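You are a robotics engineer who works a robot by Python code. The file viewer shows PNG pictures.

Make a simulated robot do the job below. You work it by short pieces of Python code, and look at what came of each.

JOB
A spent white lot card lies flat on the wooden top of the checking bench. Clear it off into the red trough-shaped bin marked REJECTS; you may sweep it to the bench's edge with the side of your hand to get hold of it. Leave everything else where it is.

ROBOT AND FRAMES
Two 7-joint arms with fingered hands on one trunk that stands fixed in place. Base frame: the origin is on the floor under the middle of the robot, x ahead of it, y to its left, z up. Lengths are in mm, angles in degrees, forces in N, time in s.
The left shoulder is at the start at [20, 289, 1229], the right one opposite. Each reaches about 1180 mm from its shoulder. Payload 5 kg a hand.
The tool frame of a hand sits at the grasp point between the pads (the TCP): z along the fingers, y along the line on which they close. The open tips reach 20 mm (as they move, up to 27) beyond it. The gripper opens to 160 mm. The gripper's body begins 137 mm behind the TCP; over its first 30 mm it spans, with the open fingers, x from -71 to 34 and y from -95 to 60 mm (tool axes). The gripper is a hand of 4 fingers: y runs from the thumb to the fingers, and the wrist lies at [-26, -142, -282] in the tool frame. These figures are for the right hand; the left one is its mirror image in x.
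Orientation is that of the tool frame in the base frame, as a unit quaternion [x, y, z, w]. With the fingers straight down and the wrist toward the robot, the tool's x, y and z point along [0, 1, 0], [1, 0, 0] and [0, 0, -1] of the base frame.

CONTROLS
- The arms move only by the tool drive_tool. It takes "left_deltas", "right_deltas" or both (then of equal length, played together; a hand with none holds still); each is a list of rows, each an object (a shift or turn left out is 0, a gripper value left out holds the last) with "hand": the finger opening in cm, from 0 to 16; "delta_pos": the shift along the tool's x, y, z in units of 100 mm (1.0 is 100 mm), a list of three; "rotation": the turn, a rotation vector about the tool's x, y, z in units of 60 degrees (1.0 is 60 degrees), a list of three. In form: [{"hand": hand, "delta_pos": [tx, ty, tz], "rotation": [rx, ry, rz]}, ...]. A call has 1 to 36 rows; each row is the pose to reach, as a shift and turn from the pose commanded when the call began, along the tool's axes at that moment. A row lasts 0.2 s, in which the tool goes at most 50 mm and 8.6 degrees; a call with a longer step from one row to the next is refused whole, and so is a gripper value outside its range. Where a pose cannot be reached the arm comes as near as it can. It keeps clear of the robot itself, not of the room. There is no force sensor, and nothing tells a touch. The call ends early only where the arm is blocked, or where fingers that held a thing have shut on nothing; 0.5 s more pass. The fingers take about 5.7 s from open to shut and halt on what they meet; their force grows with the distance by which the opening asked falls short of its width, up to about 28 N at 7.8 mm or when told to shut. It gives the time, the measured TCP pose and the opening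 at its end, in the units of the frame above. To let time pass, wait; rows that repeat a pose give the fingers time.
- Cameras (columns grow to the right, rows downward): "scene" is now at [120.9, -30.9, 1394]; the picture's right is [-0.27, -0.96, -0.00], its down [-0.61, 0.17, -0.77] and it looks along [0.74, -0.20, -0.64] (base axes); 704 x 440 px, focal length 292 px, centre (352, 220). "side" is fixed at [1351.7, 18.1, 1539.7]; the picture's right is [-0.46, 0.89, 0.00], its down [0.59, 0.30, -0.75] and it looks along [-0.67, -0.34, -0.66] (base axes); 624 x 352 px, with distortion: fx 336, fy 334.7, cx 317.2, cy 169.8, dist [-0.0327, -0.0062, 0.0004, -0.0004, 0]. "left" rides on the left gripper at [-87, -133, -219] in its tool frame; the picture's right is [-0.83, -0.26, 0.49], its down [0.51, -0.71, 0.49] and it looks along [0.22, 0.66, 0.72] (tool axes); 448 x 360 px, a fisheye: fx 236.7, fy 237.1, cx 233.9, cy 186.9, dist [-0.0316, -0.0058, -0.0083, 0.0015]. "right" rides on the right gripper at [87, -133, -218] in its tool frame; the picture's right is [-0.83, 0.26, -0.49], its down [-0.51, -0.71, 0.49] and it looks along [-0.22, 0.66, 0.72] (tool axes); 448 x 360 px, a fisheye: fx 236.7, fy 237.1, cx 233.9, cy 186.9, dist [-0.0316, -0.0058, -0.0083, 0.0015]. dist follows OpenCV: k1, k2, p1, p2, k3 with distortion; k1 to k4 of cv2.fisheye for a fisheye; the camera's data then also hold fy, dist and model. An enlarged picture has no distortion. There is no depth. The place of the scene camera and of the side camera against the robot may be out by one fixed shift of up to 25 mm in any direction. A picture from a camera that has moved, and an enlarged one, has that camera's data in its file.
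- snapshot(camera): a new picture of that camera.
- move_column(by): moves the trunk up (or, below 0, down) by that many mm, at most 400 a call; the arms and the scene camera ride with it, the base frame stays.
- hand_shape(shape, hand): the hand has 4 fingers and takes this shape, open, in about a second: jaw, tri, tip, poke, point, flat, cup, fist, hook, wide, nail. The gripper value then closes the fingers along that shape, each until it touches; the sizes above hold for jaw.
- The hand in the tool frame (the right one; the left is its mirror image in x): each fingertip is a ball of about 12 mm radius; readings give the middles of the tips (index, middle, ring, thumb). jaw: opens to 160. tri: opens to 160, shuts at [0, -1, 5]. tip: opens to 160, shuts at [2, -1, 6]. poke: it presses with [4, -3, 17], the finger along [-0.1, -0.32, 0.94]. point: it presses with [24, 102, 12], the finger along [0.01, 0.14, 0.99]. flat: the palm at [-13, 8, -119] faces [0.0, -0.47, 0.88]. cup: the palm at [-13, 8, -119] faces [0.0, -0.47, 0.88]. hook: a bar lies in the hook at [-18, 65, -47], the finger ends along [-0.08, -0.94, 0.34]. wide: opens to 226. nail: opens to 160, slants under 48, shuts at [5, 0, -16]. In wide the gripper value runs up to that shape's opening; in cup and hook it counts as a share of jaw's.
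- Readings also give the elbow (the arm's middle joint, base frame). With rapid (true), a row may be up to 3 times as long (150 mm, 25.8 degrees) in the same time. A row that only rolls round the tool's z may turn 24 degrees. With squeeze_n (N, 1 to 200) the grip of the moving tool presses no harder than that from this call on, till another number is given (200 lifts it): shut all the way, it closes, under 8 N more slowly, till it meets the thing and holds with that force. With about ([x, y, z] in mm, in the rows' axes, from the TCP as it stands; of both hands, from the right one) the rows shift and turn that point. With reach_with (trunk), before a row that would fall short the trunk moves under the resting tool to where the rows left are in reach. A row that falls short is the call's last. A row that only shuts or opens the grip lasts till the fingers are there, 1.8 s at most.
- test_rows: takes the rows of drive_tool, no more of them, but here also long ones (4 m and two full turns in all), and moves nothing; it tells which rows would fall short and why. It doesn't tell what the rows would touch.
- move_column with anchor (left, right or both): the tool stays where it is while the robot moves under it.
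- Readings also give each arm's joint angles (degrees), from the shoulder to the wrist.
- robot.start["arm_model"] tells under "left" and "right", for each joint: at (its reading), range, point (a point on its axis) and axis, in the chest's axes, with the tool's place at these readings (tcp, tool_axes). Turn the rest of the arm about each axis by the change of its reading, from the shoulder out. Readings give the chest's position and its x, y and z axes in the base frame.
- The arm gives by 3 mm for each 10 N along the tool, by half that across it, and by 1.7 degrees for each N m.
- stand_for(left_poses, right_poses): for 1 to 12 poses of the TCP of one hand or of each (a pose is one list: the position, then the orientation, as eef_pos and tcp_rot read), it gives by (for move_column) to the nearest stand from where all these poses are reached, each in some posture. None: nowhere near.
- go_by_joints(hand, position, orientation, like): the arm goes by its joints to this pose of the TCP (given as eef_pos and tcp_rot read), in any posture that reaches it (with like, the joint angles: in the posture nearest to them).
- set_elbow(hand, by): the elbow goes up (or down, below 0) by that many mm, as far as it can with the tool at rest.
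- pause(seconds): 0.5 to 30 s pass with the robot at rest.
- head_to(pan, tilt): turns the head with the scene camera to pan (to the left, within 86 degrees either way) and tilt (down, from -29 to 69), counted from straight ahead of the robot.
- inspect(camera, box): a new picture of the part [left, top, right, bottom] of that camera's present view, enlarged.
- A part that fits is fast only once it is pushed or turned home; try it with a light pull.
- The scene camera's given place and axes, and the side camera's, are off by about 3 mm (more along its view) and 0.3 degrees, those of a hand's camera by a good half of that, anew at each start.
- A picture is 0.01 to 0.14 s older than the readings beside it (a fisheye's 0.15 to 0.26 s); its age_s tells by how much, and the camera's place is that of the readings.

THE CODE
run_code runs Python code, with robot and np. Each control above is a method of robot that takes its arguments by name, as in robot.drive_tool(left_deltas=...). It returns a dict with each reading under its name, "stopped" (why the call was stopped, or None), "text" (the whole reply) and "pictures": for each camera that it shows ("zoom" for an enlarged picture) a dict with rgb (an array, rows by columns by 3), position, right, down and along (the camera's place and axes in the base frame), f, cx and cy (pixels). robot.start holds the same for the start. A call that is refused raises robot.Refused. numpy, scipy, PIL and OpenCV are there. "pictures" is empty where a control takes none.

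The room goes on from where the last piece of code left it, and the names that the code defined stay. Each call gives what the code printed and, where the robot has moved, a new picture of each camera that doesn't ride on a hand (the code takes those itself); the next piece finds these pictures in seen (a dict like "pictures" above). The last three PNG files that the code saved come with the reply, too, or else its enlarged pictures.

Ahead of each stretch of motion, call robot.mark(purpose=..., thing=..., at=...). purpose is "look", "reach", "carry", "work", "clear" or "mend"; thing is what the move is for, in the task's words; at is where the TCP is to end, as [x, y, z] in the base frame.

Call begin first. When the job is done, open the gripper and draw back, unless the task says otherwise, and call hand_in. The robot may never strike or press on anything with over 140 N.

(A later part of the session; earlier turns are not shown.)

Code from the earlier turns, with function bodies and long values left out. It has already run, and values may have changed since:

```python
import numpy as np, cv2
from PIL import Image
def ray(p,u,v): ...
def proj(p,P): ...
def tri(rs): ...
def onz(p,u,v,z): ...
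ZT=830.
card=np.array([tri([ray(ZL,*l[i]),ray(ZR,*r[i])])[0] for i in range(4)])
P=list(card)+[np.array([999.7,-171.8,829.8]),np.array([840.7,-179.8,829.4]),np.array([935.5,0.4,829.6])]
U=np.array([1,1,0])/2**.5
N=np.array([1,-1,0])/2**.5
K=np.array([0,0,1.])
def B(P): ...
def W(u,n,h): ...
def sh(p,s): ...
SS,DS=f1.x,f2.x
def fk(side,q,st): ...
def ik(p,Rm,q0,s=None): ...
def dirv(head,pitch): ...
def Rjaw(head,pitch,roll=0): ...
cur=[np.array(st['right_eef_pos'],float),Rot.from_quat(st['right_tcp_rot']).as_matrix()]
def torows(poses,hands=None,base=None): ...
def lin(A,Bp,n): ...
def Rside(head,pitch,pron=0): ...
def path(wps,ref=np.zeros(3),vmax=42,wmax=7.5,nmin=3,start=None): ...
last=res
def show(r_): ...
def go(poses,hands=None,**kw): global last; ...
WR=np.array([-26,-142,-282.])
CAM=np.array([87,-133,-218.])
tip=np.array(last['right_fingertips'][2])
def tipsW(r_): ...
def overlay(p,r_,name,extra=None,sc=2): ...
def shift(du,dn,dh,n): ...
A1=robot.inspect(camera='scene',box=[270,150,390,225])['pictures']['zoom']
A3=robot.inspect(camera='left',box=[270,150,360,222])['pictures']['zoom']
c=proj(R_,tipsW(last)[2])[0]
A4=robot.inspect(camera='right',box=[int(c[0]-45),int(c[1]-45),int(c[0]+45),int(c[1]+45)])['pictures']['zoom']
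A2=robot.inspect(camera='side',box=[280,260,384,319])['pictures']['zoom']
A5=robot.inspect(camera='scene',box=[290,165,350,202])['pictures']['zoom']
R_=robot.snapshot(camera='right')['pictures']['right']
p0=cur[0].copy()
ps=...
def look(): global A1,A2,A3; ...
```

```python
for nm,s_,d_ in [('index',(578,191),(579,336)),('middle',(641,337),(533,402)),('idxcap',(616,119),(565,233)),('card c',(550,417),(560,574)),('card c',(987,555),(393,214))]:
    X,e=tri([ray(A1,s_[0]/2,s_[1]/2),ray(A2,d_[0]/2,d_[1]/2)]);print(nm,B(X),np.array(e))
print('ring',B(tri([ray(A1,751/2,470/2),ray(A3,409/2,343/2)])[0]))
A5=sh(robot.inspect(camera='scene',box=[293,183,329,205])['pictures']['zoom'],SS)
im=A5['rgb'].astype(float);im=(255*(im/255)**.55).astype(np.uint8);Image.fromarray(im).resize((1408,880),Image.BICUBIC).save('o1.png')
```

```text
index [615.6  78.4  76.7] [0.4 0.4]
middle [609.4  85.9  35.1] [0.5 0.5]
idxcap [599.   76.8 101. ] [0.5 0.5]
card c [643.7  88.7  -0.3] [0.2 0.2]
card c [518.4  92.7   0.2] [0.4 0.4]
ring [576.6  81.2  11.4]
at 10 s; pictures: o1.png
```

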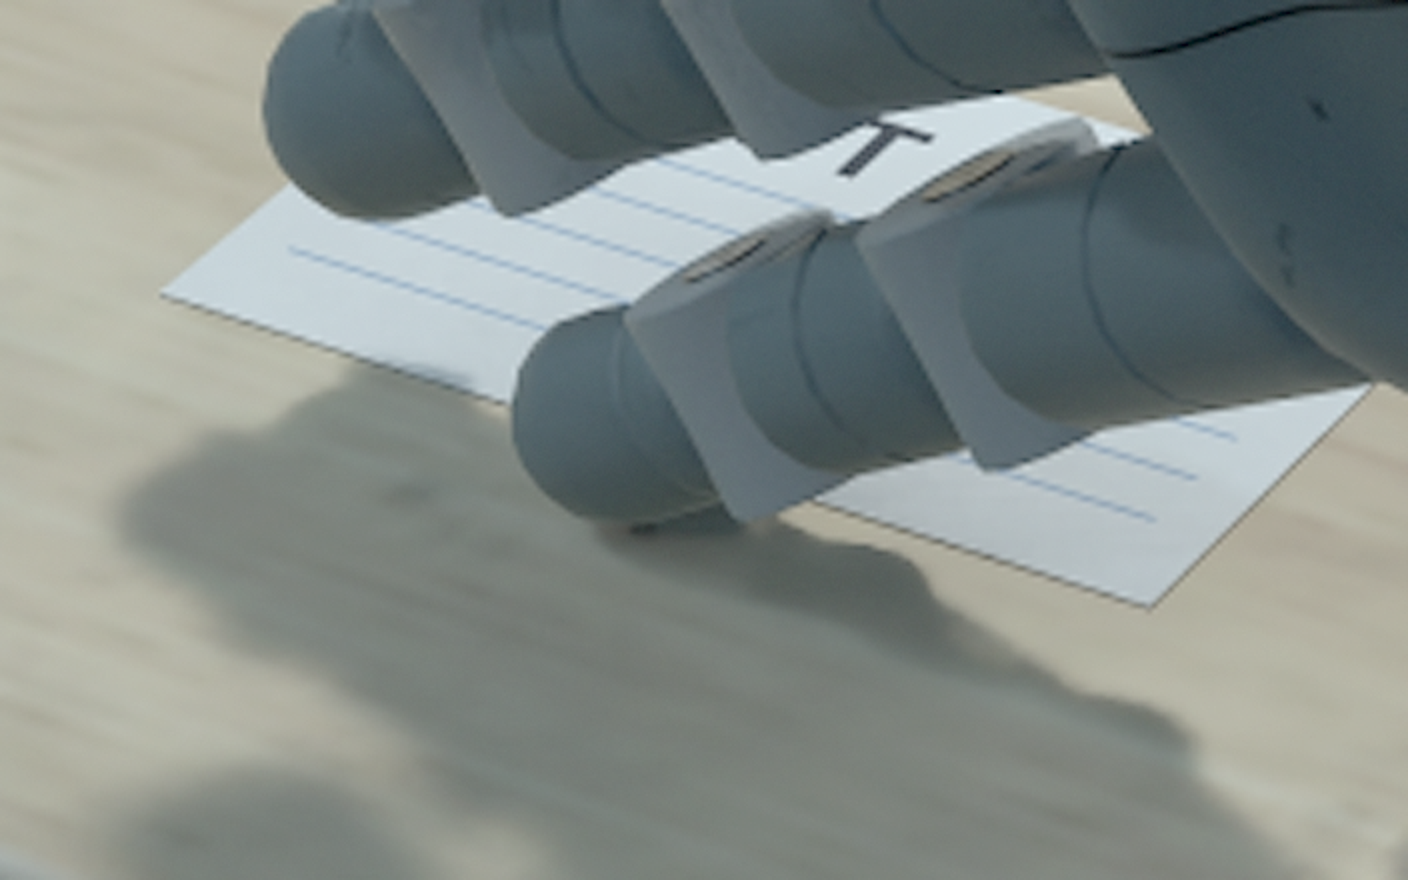

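```python
p0=cur[0].copy()
robot.mark(purpose='mend',thing='white lot card',at=(p0+N*61+U*5-K*6).round().tolist())
ps=[(p0+N*dn+K*dh+U*5*dn/61,cur[1].copy()) for dn,dh in [(2,5),(14,9),(34,10),(53,9),(61,5),(61,0),(61,-4),(61,-6)]]
go(ps)
look()
```

```text
t 12.2 stopped None tcp [554.    1.1  83.9] err [-2.1 -0.5  3.7] [-0.69, -1.0, -0.18] w 0.3
 tips [[21.1, 153.0, -39.3], [-19.4, 168.8, -30.8], [-55.1, 155.8, -39.9], [66.3, 89.6, -75.7]] 
 [[627.4, 141.7, 68.1], [621.1, 148.9, 24.9], [589.4, 145.9, 2.1], [591.1, 116.9, 142.0]] 
 q [112.8, -6.1, -11.9, 79.1, -70.0, 52.7, 134.4] chest [11.0, -1.3, 1228.8]
at 12 s; pictures: scene, side, o1.png, o2.png, o3.png
```

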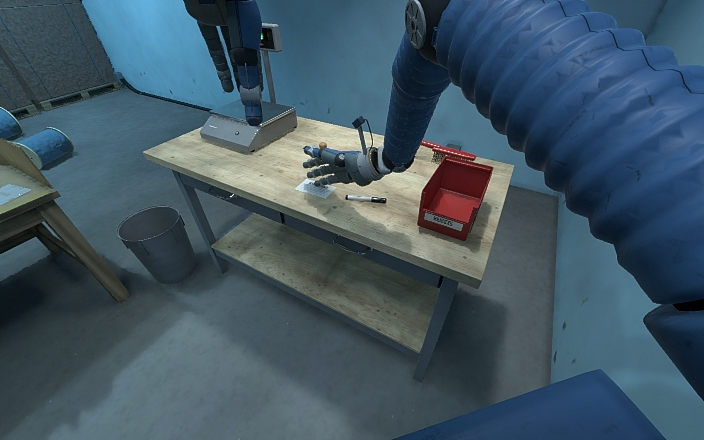

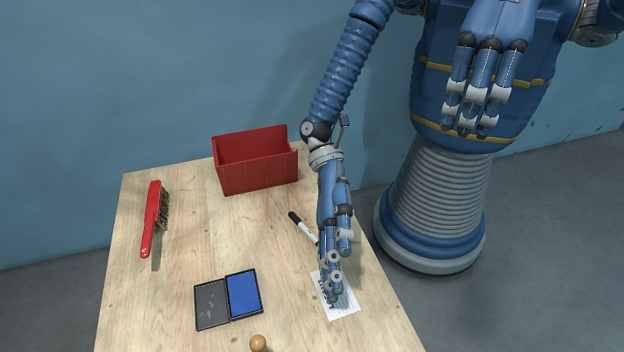

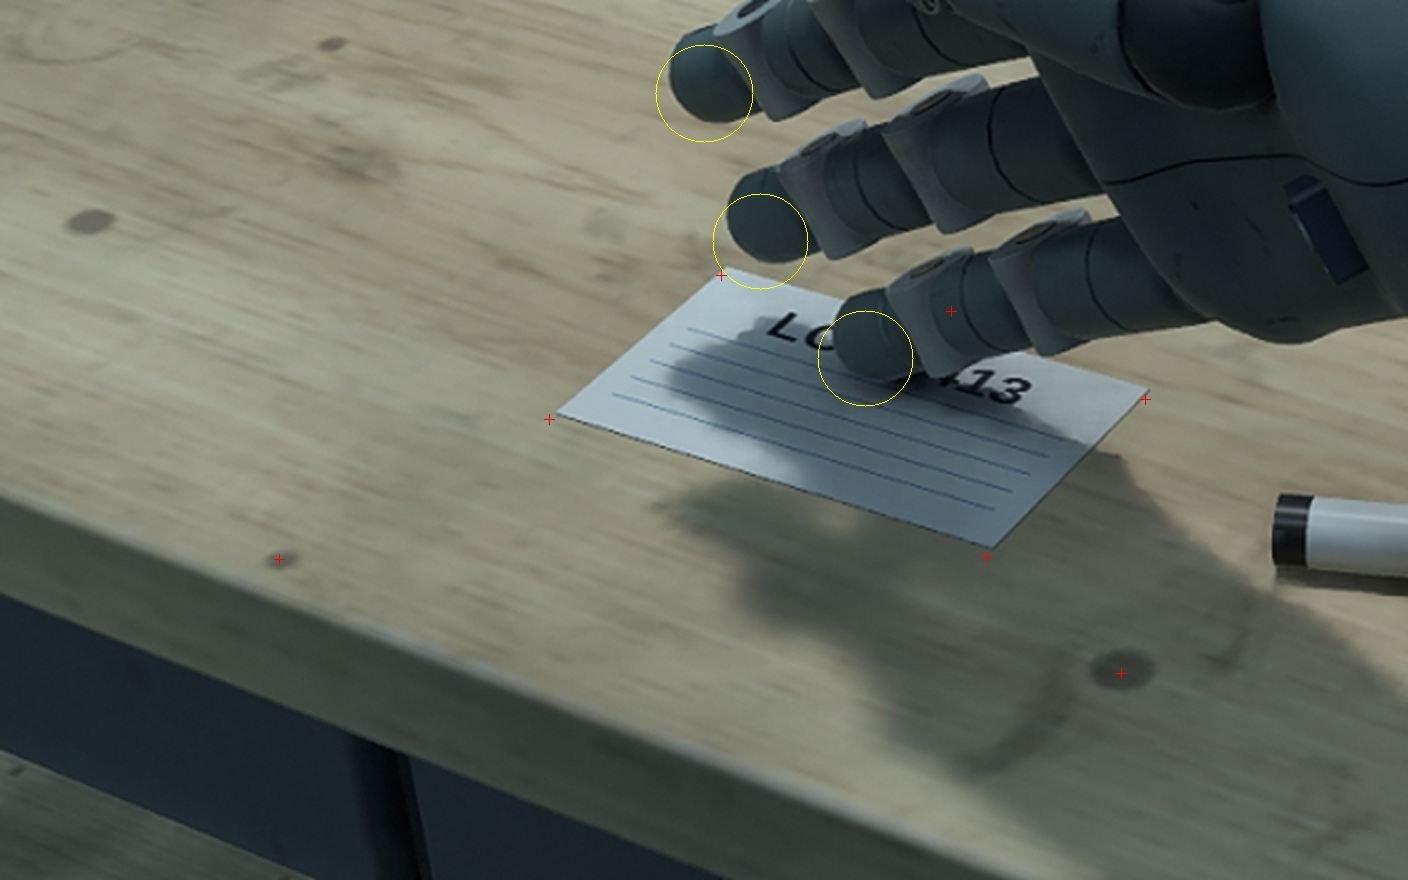

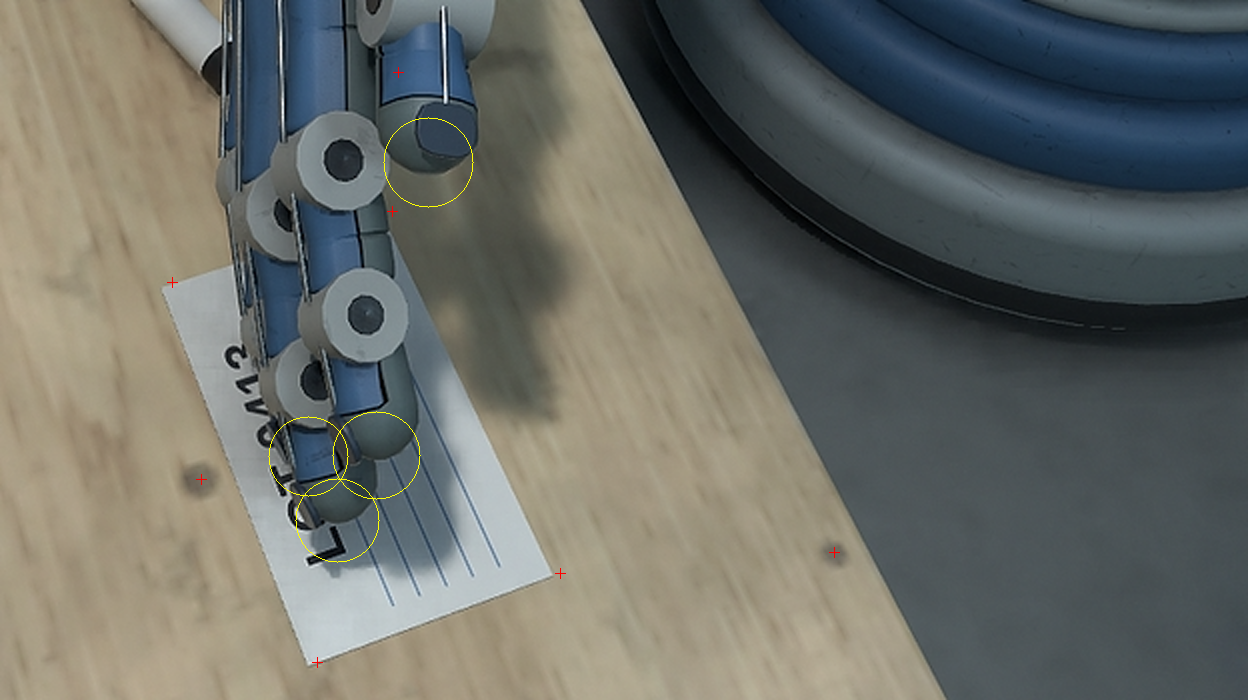

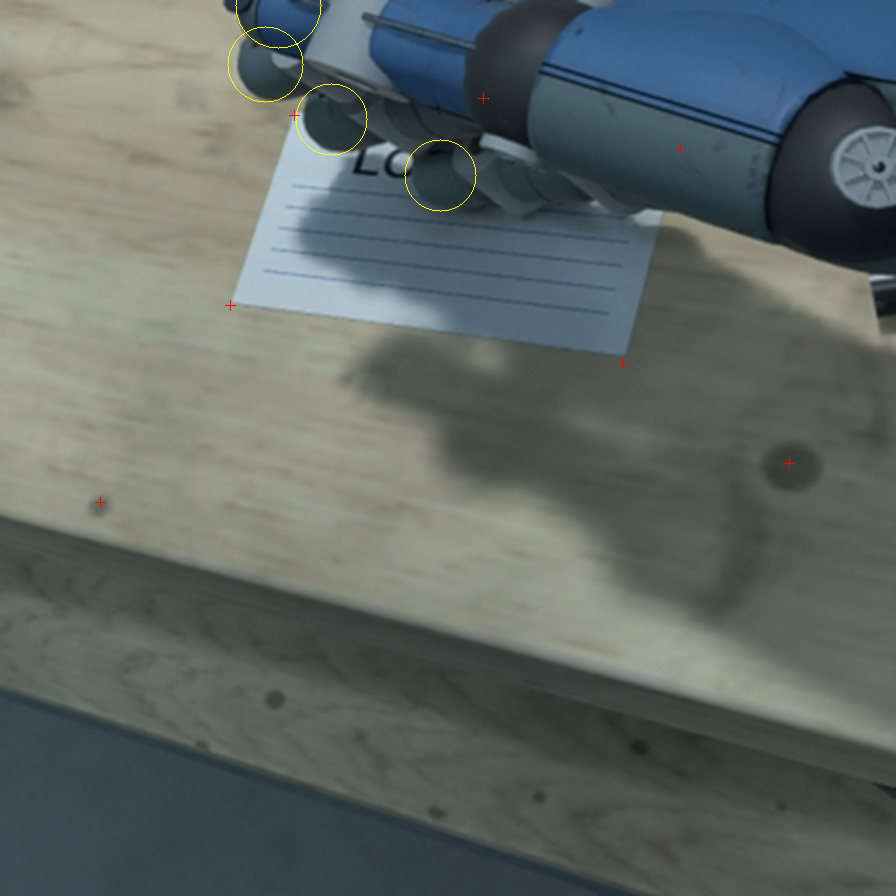

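```python
robot.mark(purpose='work',thing='white lot card',at=(cur[0]-N*123).round().tolist())
go(shift(0,-105,0,11))
def look():
    global A1,A2,A3
    A1=sh(robot.inspect(camera='scene',box=[255,175,355,237])['pictures']['zoom'],SS)
    A2=sh(robot.inspect(camera='side',box=[310,230,470,320])['pictures']['zoom'],DS)
    A3=robot.inspect(camera='left',box=[255,180,345,255])['pictures']['zoom']
    ex=np.array(P[4:]+[W(u,0,0) for u in (480,520,560,600,640,680)])
    overlay(A1,last,'o1.png',ex);overlay(A2,last,'o2.png',ex);overlay(A3,last,'o3.png',ex)
look()
```

```text
t 15.0 stopped None tcp [ 554.6 -102.6   84.7] err [-0.8 -1.1  4.5] [-1.2, -1.47, -0.53] w 0.3
 tips [[21.1, 153.0, -39.3], [-19.4, 168.8, -30.8], [-57.5, 154.9, -37.9], [66.3, 89.6, -75.7]] 
 [[627.1, 38.6, 70.6], [620.7, 46.3, 27.4], [588.6, 41.5, 2.1], [591.0, 12.7, 144.2]] 
 q [119.1, -9.7, -4.0, 94.3, -58.2, 49.6, 119.7] chest [10.4, -0.9, 1228.8]
at 15 s; pictures: scene, side, o1.png, o2.png, o3.png
```

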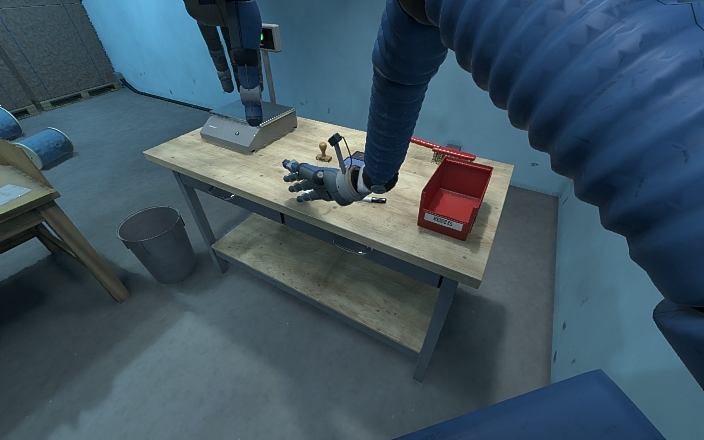

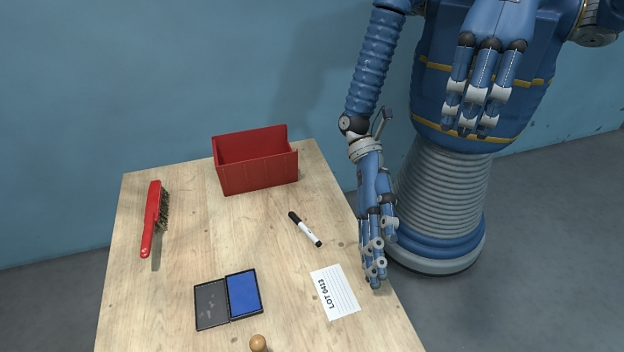

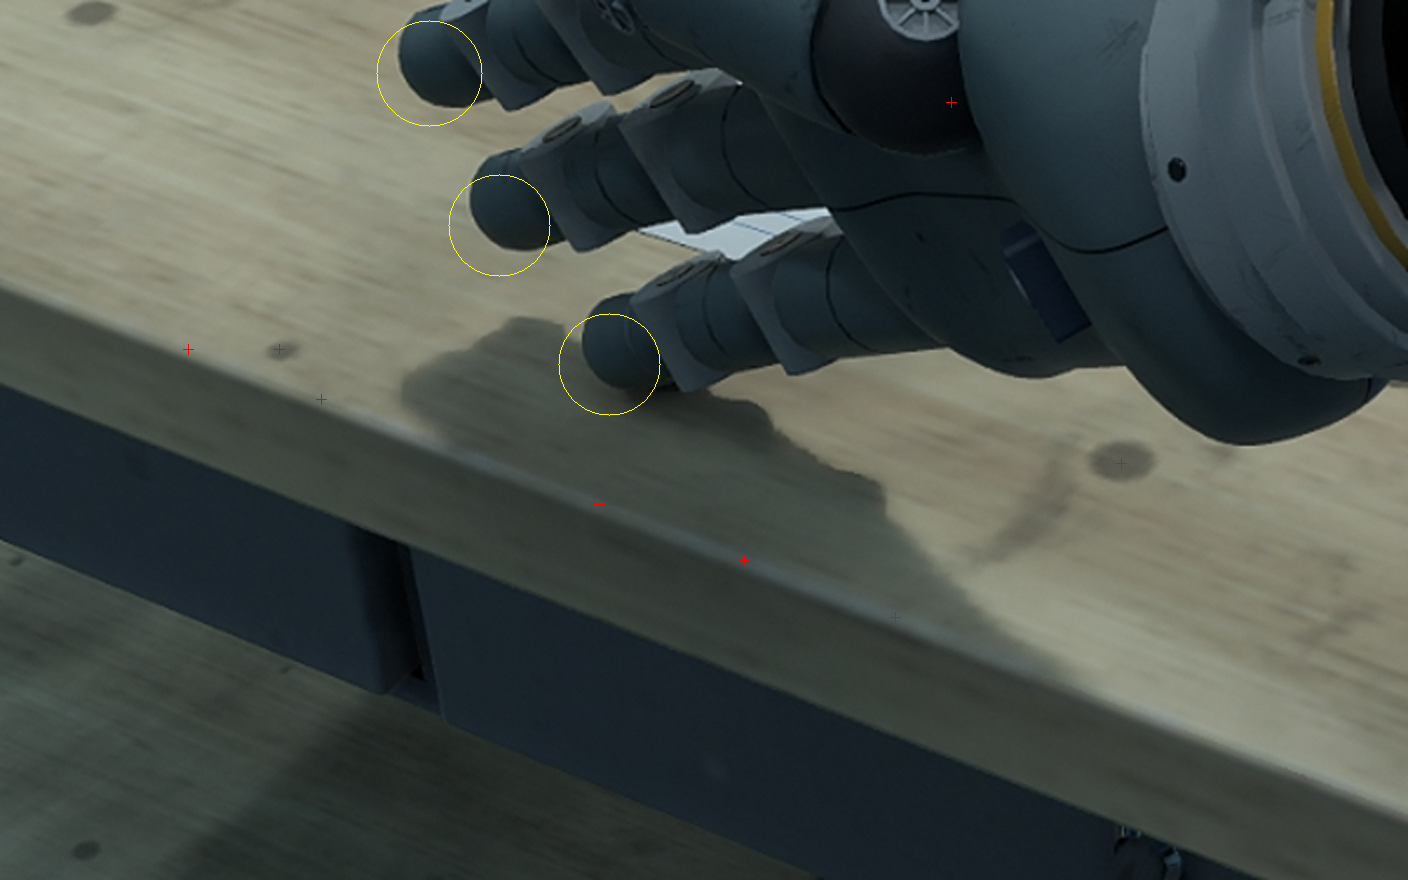

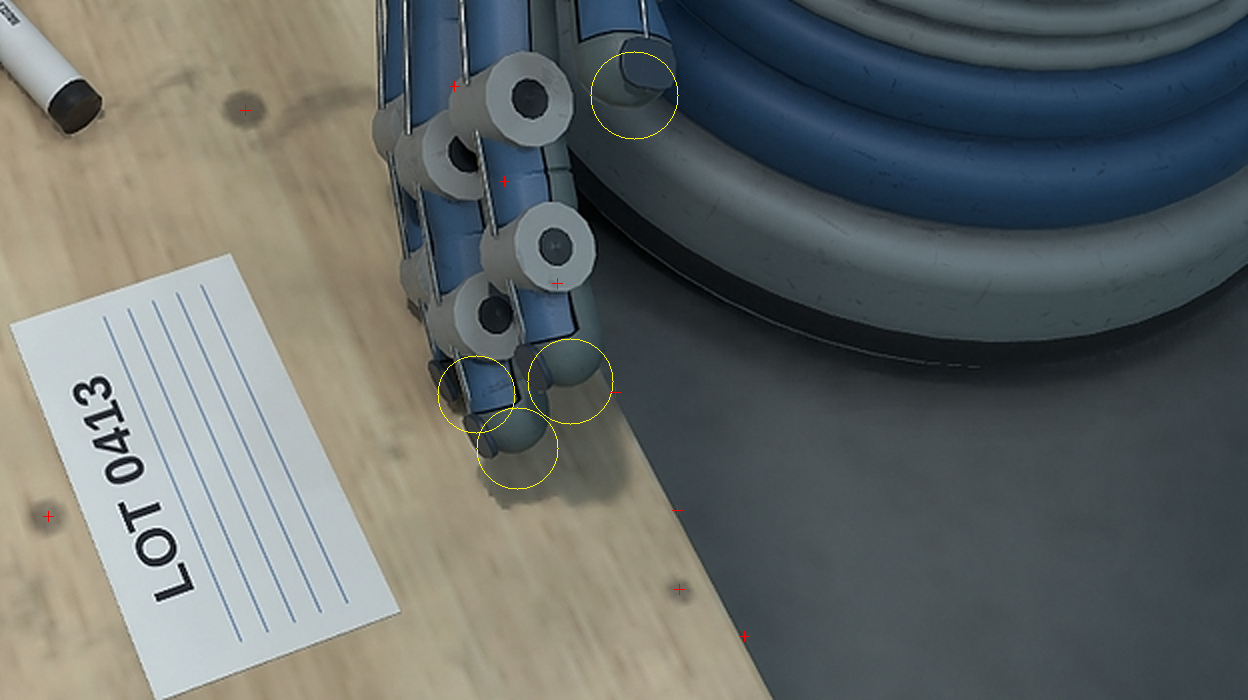

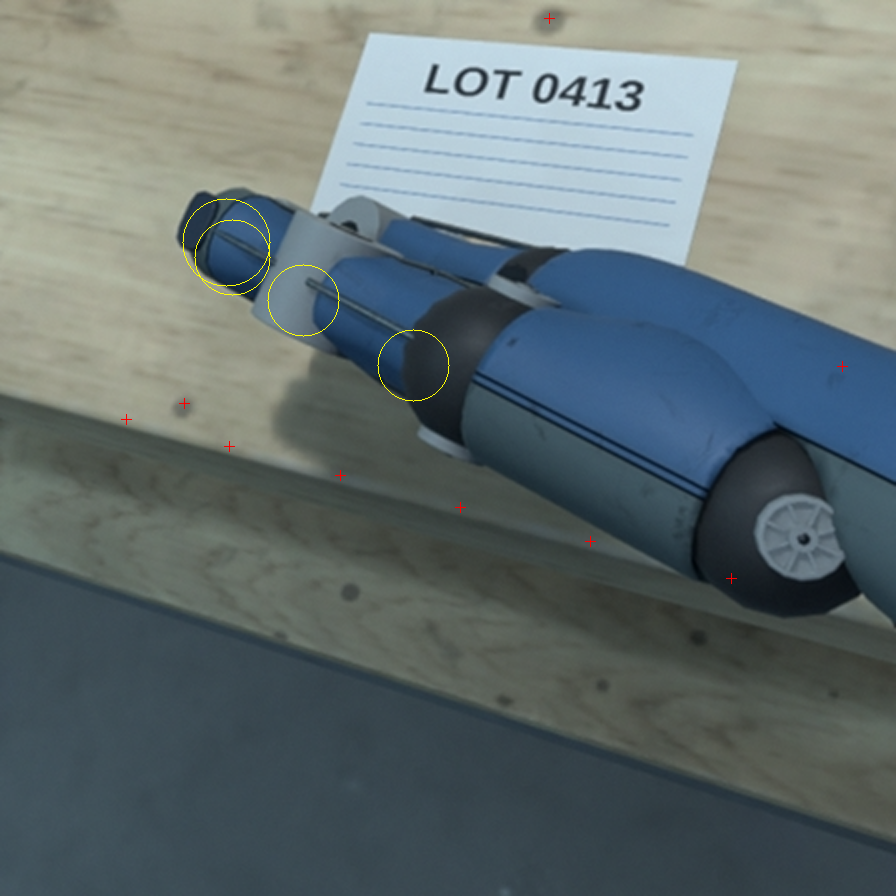

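```python
print('card now',B(np.array([onz(A2,u/2,v/2,ZT) for u,v in [(11,325),(231,254),(400,611)]])))
tipR=np.array([-56.7,156.8,-37.5]);tipM=np.array([-19.4,168.8,-30.8])
R2=Rside(2,27,79)
print('middle rel ring',(R2@(tipM-tipR))@np.stack([U,N,K],1))
mid=lin(cur,(cur[0],R2),10)
ps=path([(W(590,48,18),mid[0][1]),(W(582,105,30),mid[5][1]),(W(574,151,16),R2)],ref=tipR)
ps+=[(W(574,151,h)-R2@tipR,R2) for h in (8,2,-3,-7,-10)]
for p,Rm in ps: print(B(p+Rm@tipR),B(p+Rm@tipM),p+Rm@WR,p+Rm@CAM)
t=robot.test_rows(right_deltas=torows(ps))['text'];print(len(ps),t)
if t.startswith('every'):
    robot.mark(purpose='mend',thing='white lot card',at=ps[-1][0].round().tolist())
    go(ps)
    A1=sh(robot.inspect(camera='scene',box=[255,160,355,222])['pictures']['zoom'],SS)
    A2=sh(robot.inspect(camera='side',box=[290,235,450,325])['pictures']['zoom'],DS)
    A4=robot.snapshot(camera='right')['pictures']['right']
    overlay(A1,last,'o1.png',np.array(P));overlay(A2,last,'o2.png',np.array(P));overlay(A4,last,'o3.png',np.array(P))
```

```text
card now [[521.6 170.    0. ]
 [518.6  95.3   0. ]
 [643.5  90.3   0. ]]
middle rel ring [ 36.2 -16.3  -0.1]
[591.5  42.8   5.8] [622.6  45.8  30.4] [ 646.3 -243.  1063.9] [ 692.4 -140.  1128.9]
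[589.4  50.4  19.3] [621.5  51.1  42.7] [ 648.7 -235.7 1085.6] [ 691.5 -126.9 1142.8]
[587.   63.7  24.5] [620.6  61.   45.6] [ 653.3 -224.5 1100.9] [ 691.4 -108.2 1145.3]
[585.3  78.3  27.9] [620.   72.4  46.3] [ 658.3 -212.8 1111.4] [ 691.8  -90.8 1142.1]
[583.6  93.3  29.6] [619.3  84.6  44.8] [ 662.9 -200.8 1117.2] [ 692.1  -74.9 1133.4]
[581.5 107.9  29.9] [617.8  96.6  41.7] [ 666.1 -188.5 1118.5] [ 691.4  -60.8 1119.8]
[579.2 122.2  27.7] [615.8 108.8  35.7] [ 668.3 -176.6 1114. ] [ 690.   -49.  1100.2]
[576.7 136.6  22.9] [613.2 121.5  26.9] [ 669.8 -165.5 1103.9] [ 688.5  -40.  1074.9]
[574.9 146.2  18.5] [611.3 130.2  19.7] [ 670.5 -158.7 1094.3] [ 687.5  -35.6 1055.4]
[574. 151.  16.] [610.2 134.7  15.9] [ 670.8 -155.6 1088.7] [ 687.1  -34.  1044.9]
[574. 151.   8.] [610.2 134.7   7.9] [ 670.8 -155.6 1080.7] [ 687.1  -34.  1036.9]
[574. 151.   2.] [610.2 134.7   1.9] [ 670.8 -155.6 1074.7] [ 687.1  -34.  1030.9]
[574. 151.  -3.] [610.2 134.7  -3.1] [ 670.8 -155.6 1069.7] [ 687.1  -34.  1025.9]
[574. 151.  -7.] [610.2 134.7  -7.1] [ 670.8 -155.6 1065.7] [ 687.1  -34.  1021.9]
[574. 151. -10.] [610.2 134.7 -10.1] [ 670.8 -155.6 1062.7] [ 687.1  -34.  1018.9]
15 every row is in reach
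right fingertips at the last pose, as now bent (base frame): [[970.0, -84.0, 836.0], [984.0, -123.0, 822.0], [968.0, -161.0, 822.0], [909.0, -43.0, 879.0]]
t 18.7 stopped None tcp [514.9  -6.2 -34.9] err [-0.1 -1.4  4.2] [-0.31, -1.57, -0.13] w 0.3
 tips [[21.1, 153.0, -39.3], [-18.3, 170.0, -31.6], [-57.3, 156.0, -38.5], [66.3, 89.6, -75.7]] 
 [[626.2, 97.2, 13.3], [609.8, 135.3, -0.1], [571.0, 151.2, -0.4], [611.7, 23.0, 54.2]] 
 q [118.2, -23.2, -8.7, 87.8, -38.6, 14.3, 70.7] chest [10.4, 0.5, 1228.9]
at 19 s; pictures: scene, side, o1.png, o2.png, o3.png
```

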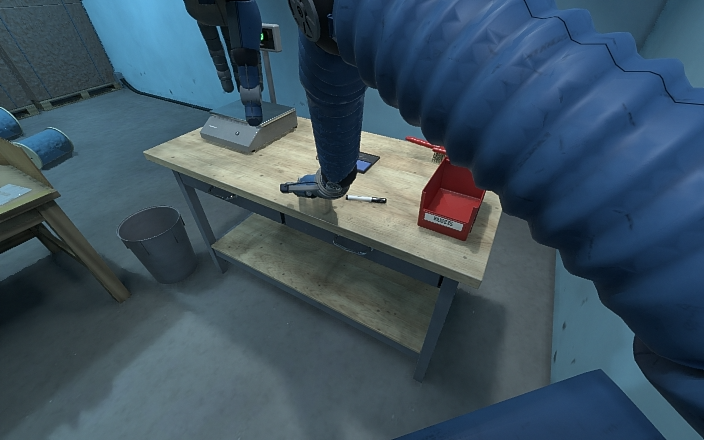

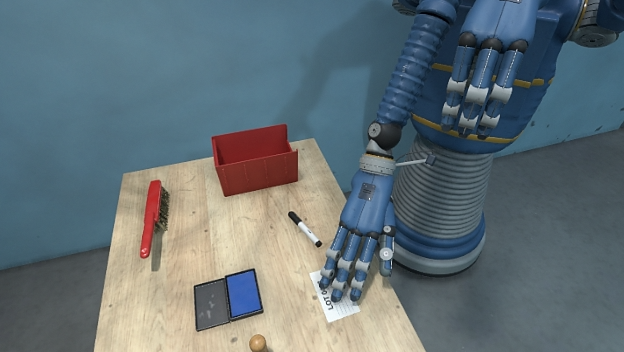

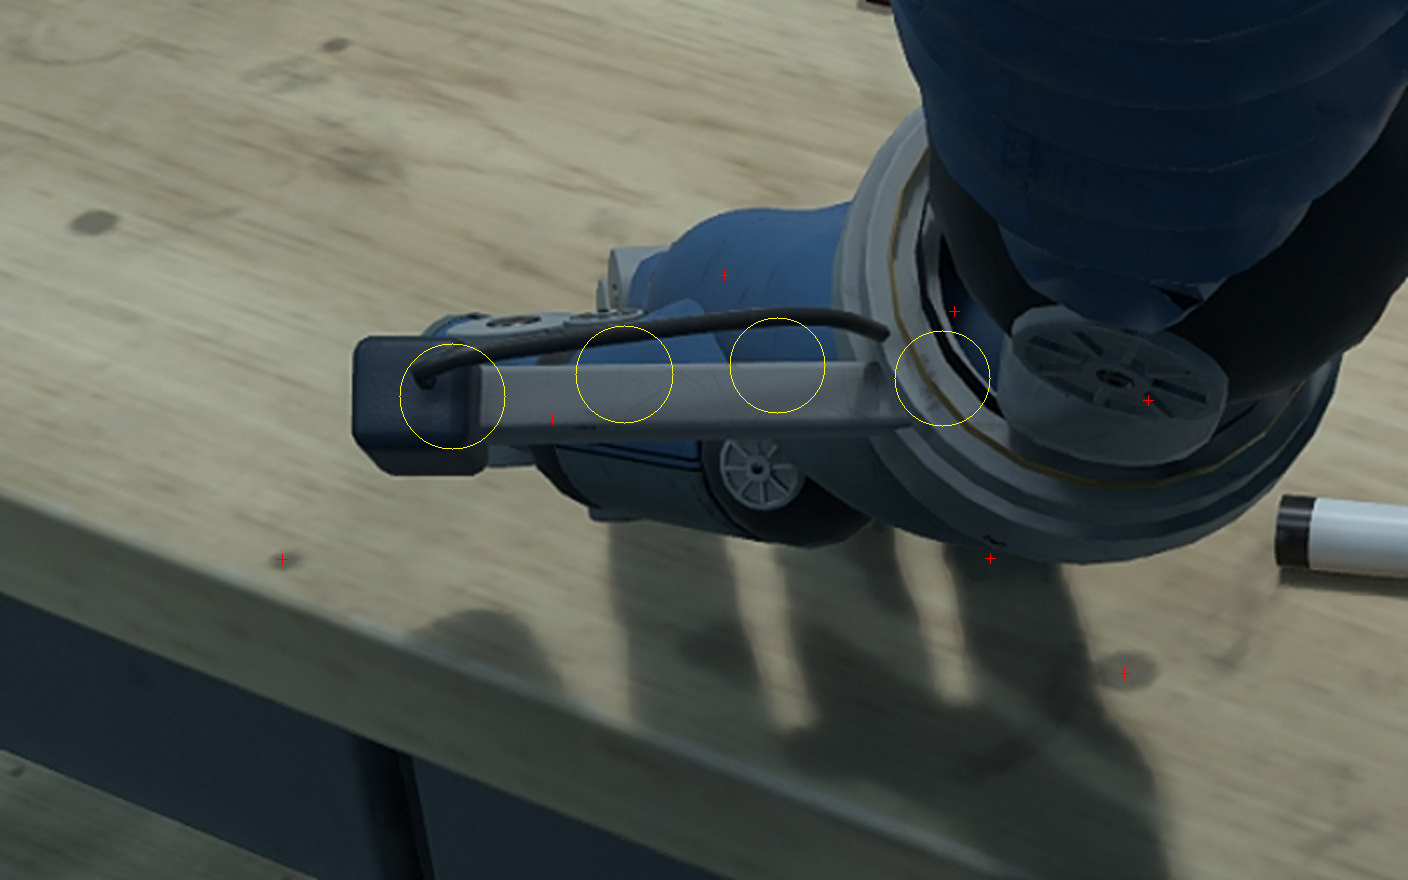

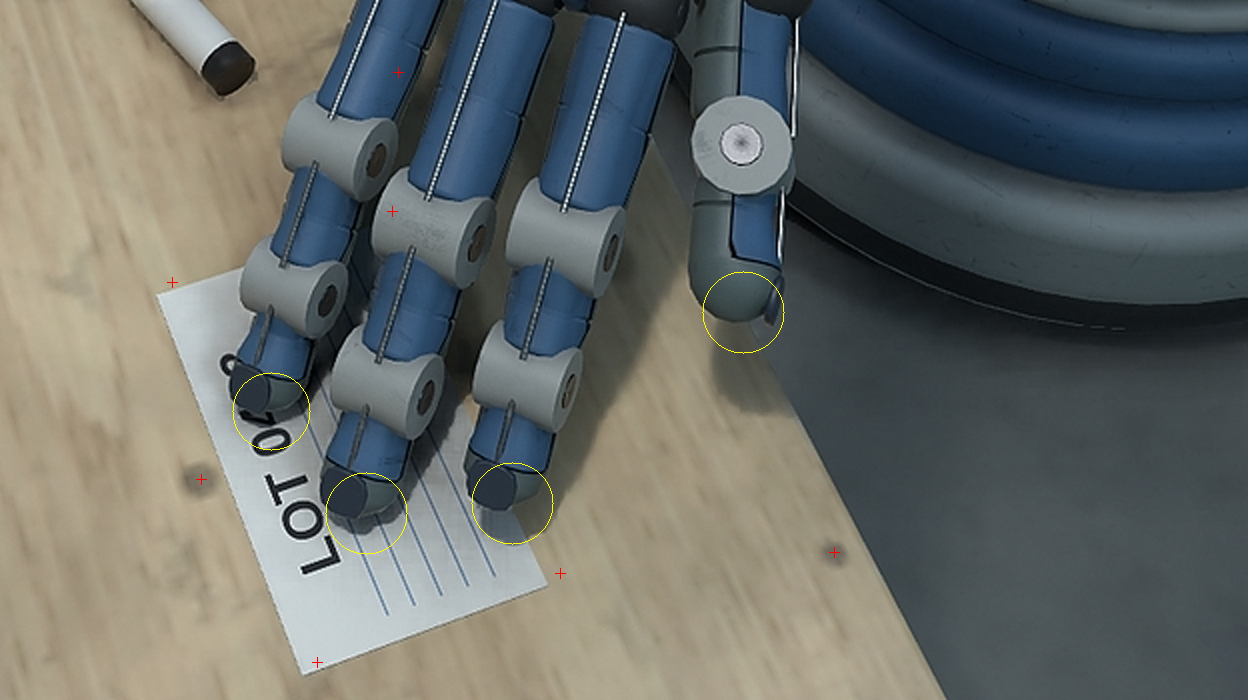

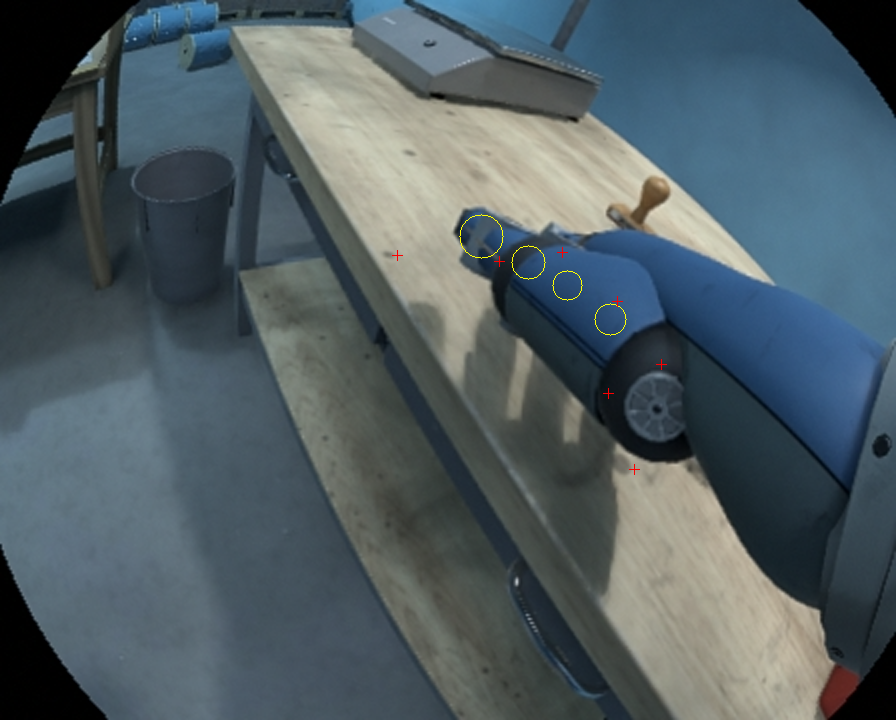

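```python
print('card now',B(np.array([onz(A2,u/2,v/2,ZT) for u,v in [(157,295),(303,675),(547,586)]])))
print(robot.test_rows(right_deltas=torows(shift(0,-125,0,8)))['text'])
robot.mark(purpose='work',thing='white lot card',at=(cur[0]-N*123).round().tolist())
go(shift(0,-20,0,5))
A2=sh(robot.inspect(camera='side',box=[290,235,450,325])['pictures']['zoom'],DS)
overlay(A2,last,'o2.png',np.array(P))
```

```text
card now [[523.4 172.9  -0. ]
 [648.8 168.1   0. ]
 [646.1  93.5  -0. ]]
every row is in reach
right fingertips at the last pose, as now bent (base frame): [[882.0, 4.0, 836.0], [897.0, -34.0, 823.0], [881.0, -73.0, 823.0], [820.0, 46.0, 878.0]]
t 20.2 stopped None tcp [516.  -25.1 -33.7] err [ 1.4 -1.5  5.4] [-0.23, -1.48, -0.28] w 0.3
 tips [[21.1, 153.0, -39.3], [-18.3, 169.1, -30.8], [-56.5, 156.0, -38.5], [66.3, 89.6, -75.7]] 
 [[627.0, 78.7, 14.3], [610.0, 116.0, -0.1], [572.2, 132.0, 0.6], [612.7, 4.6, 55.3]] 
 q [119.5, -24.8, -7.6, 90.0, -33.1, 14.5, 66.7] chest [10.5, 0.4, 1229.2]
at 20 s; pictures: scene, side, o2.png
```

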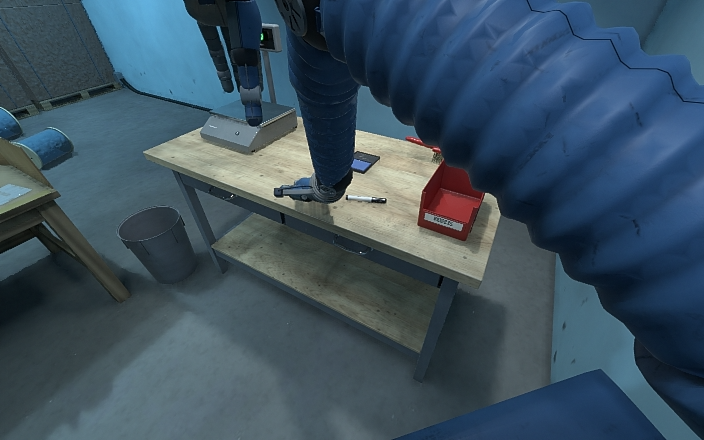

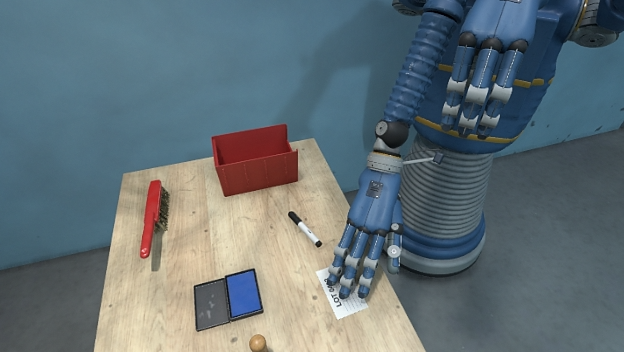

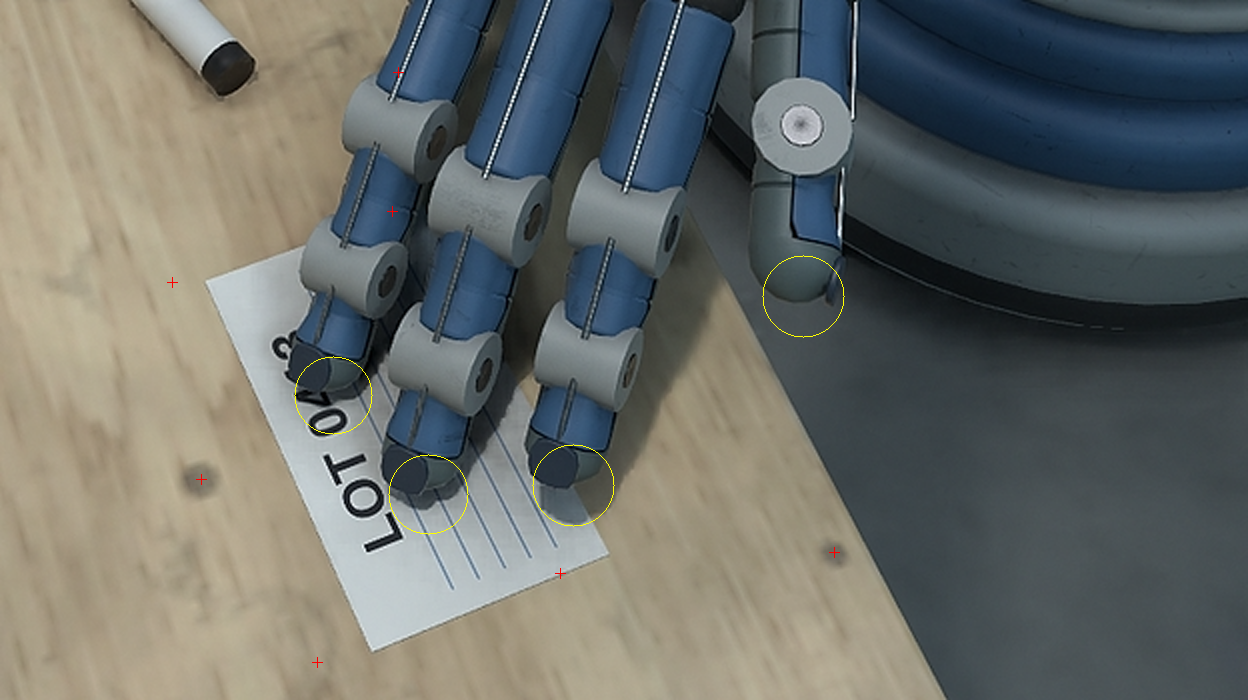

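```python
print('card now',B(np.array([onz(A2,u/2,v/2,ZT) for u,v in [(205,282),(372,651),(609,553)]])))
go(shift(0,-65,0,8))
A2=sh(robot.inspect(camera='side',box=[310,230,470,320])['pictures']['zoom'],DS)
EX=np.array(P[4:]+[W(u,0,0) for u in (480,520,560,600,640,680)])
overlay(A2,last,'o2.png',EX)
A3=robot.inspect(camera='left',box=[255,180,345,255])['pictures']['zoom'];overlay(A3,last,'o3.png',EX)
```

```text
card now [[523.6 157.2   0. ]
 [648.4 147.5   0. ]
 [642.6  72.7   0. ]]
t 22.5 stopped None tcp [515.8 -91.5 -33.7] err [ 0.3 -0.6  5.4] [-0.8, -1.55, -0.21] w 0.3
 tips [[21.1, 153.0, -39.3], [-19.2, 169.8, -30.5], [-56.9, 155.7, -39.8], [66.0, 89.2, -74.6]] 
 [[627.2, 11.8, 14.4], [610.1, 50.3, 0.1], [571.7, 65.4, 2.7], [612.7, -62.8, 53.8]] 
 q [123.3, -25.8, 0.6, 95.9, -3.9, 14.5, 37.4] chest [10.1, 0.7, 1228.7]
at 22 s; pictures: scene, side, o2.png, o3.png
```

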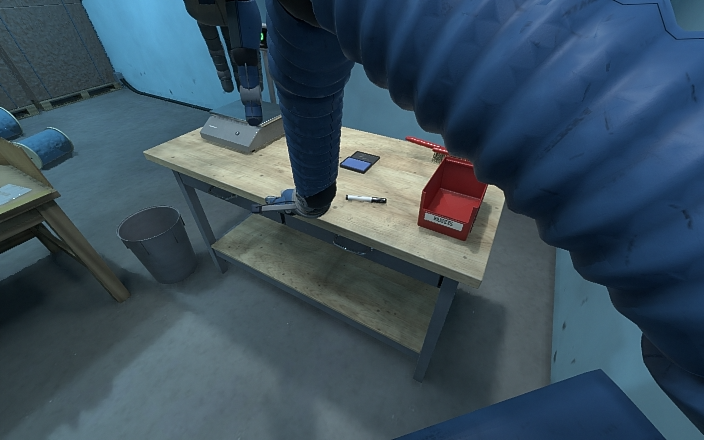

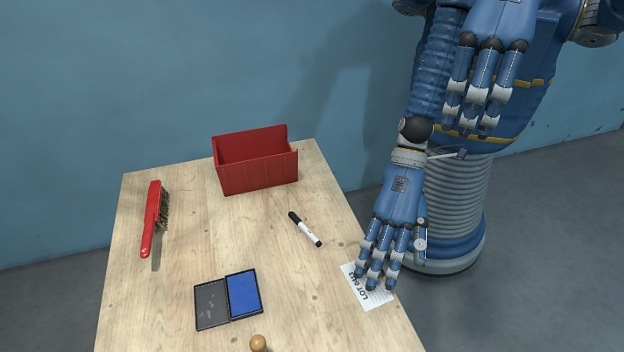

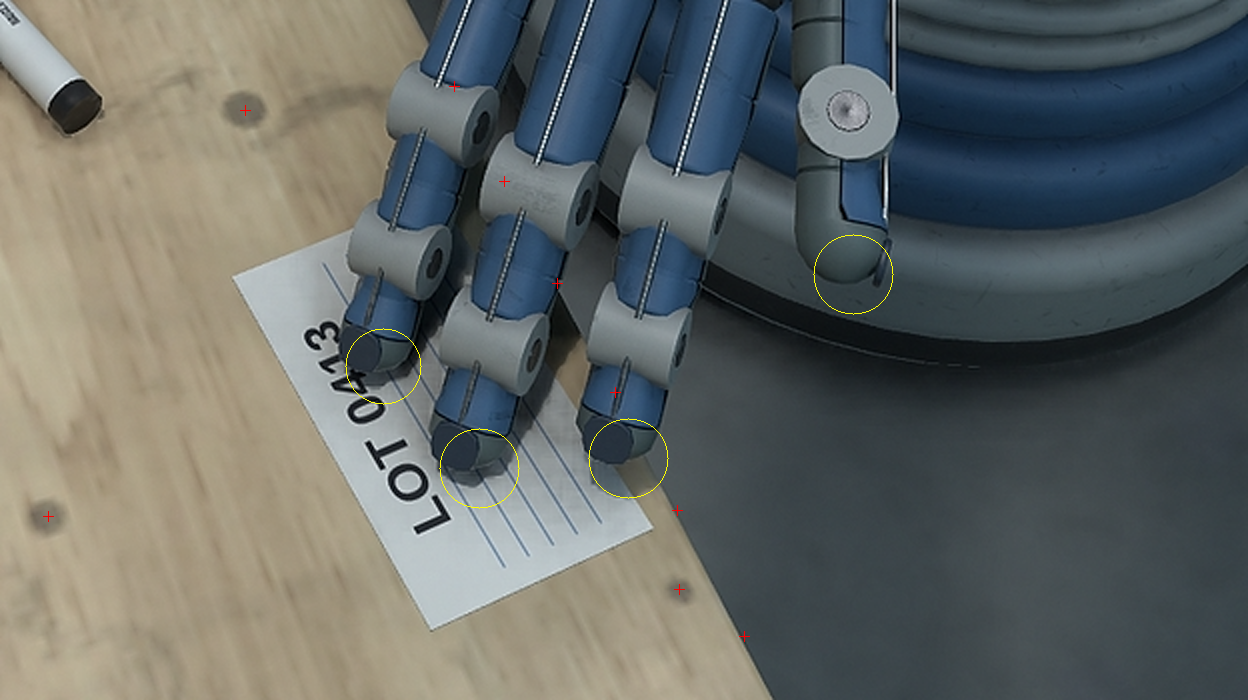

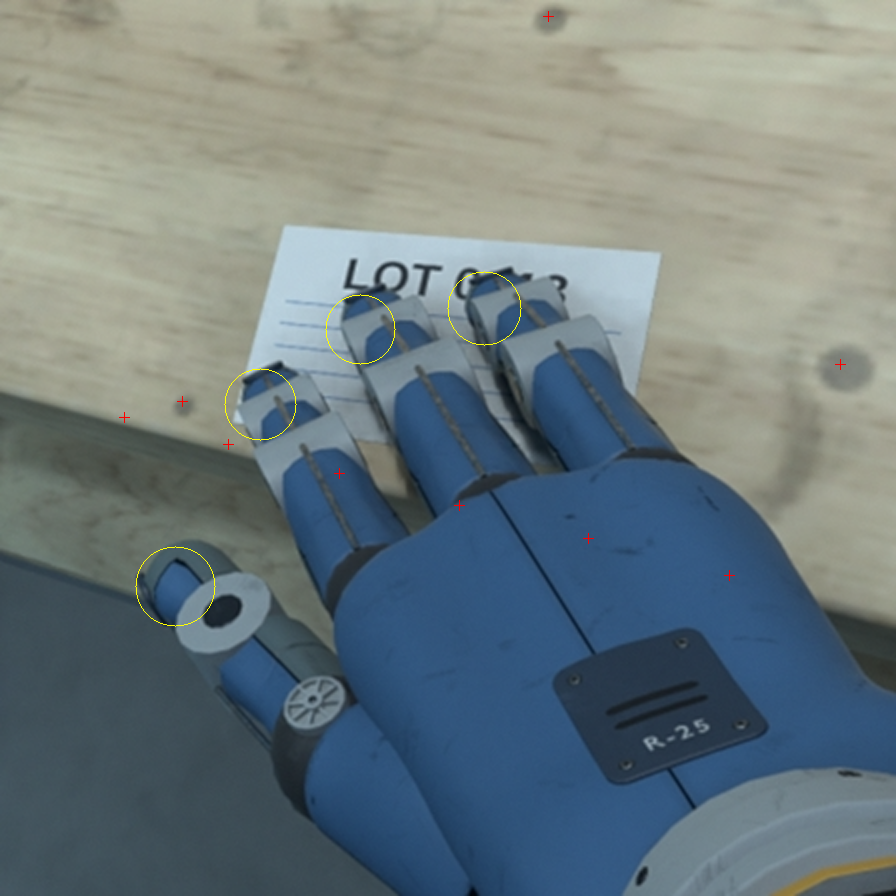

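```python
c=B(np.array([onz(A2,u/2,v/2,ZT) for u,v in [(232,277),(431,630),(653,528)]]));print(c,'4th',c[0]+c[2]-c[1],'centre',(c[0]+c[2])/2)
print('edge',B(np.array([onz(A2,u/2,v/2,ZT) for u,v in [(408,0),(677,510),(773,698)]])))
```

```text
[[526.6  97.9   0. ]
 [651.3  84.1   0. ]
 [643.    9.4   0. ]] 4th [518.3  23.3   0. ] centre [584.8  53.7   0. ]
edge [[441.3   0.   -0. ]
 [640.1   0.    0. ]
 [698.1   0.9   0. ]]
at 22 s; pictures: none, as the robot has not moved
```

```python
go(shift(0,-42,0,7))
A2=sh(robot.inspect(camera='side',box=[320,240,460,320])['pictures']['zoom'],DS)
overlay(A2,last,'o2.png',EX)
A3=robot.inspect(camera='left',box=[255,180,345,255])['pictures']['zoom'];overlay(A3,last,'o3.png',EX)
```

```text
t 24.4 stopped None tcp [ 515.6 -133.9  -34. ] err [-0.1 -0.4  5.1] [-0.82, -2.02, -0.41] w 0.3
 tips [[21.1, 153.0, -39.3], [-19.2, 169.8, -30.5], [-57.8, 154.7, -38.0], [66.0, 89.2, -74.6]] 
 [[626.4, -30.5, 15.4], [609.2, 8.0, 1.1], [569.7, 22.7, 1.7], [612.0, -105.4, 54.2]] 
 q [125.2, -25.2, 7.0, 99.3, 16.2, 17.0, 16.9] chest [9.1, 1.5, 1228.2]
at 24 s; pictures: scene, side, o2.png, o3.png
```

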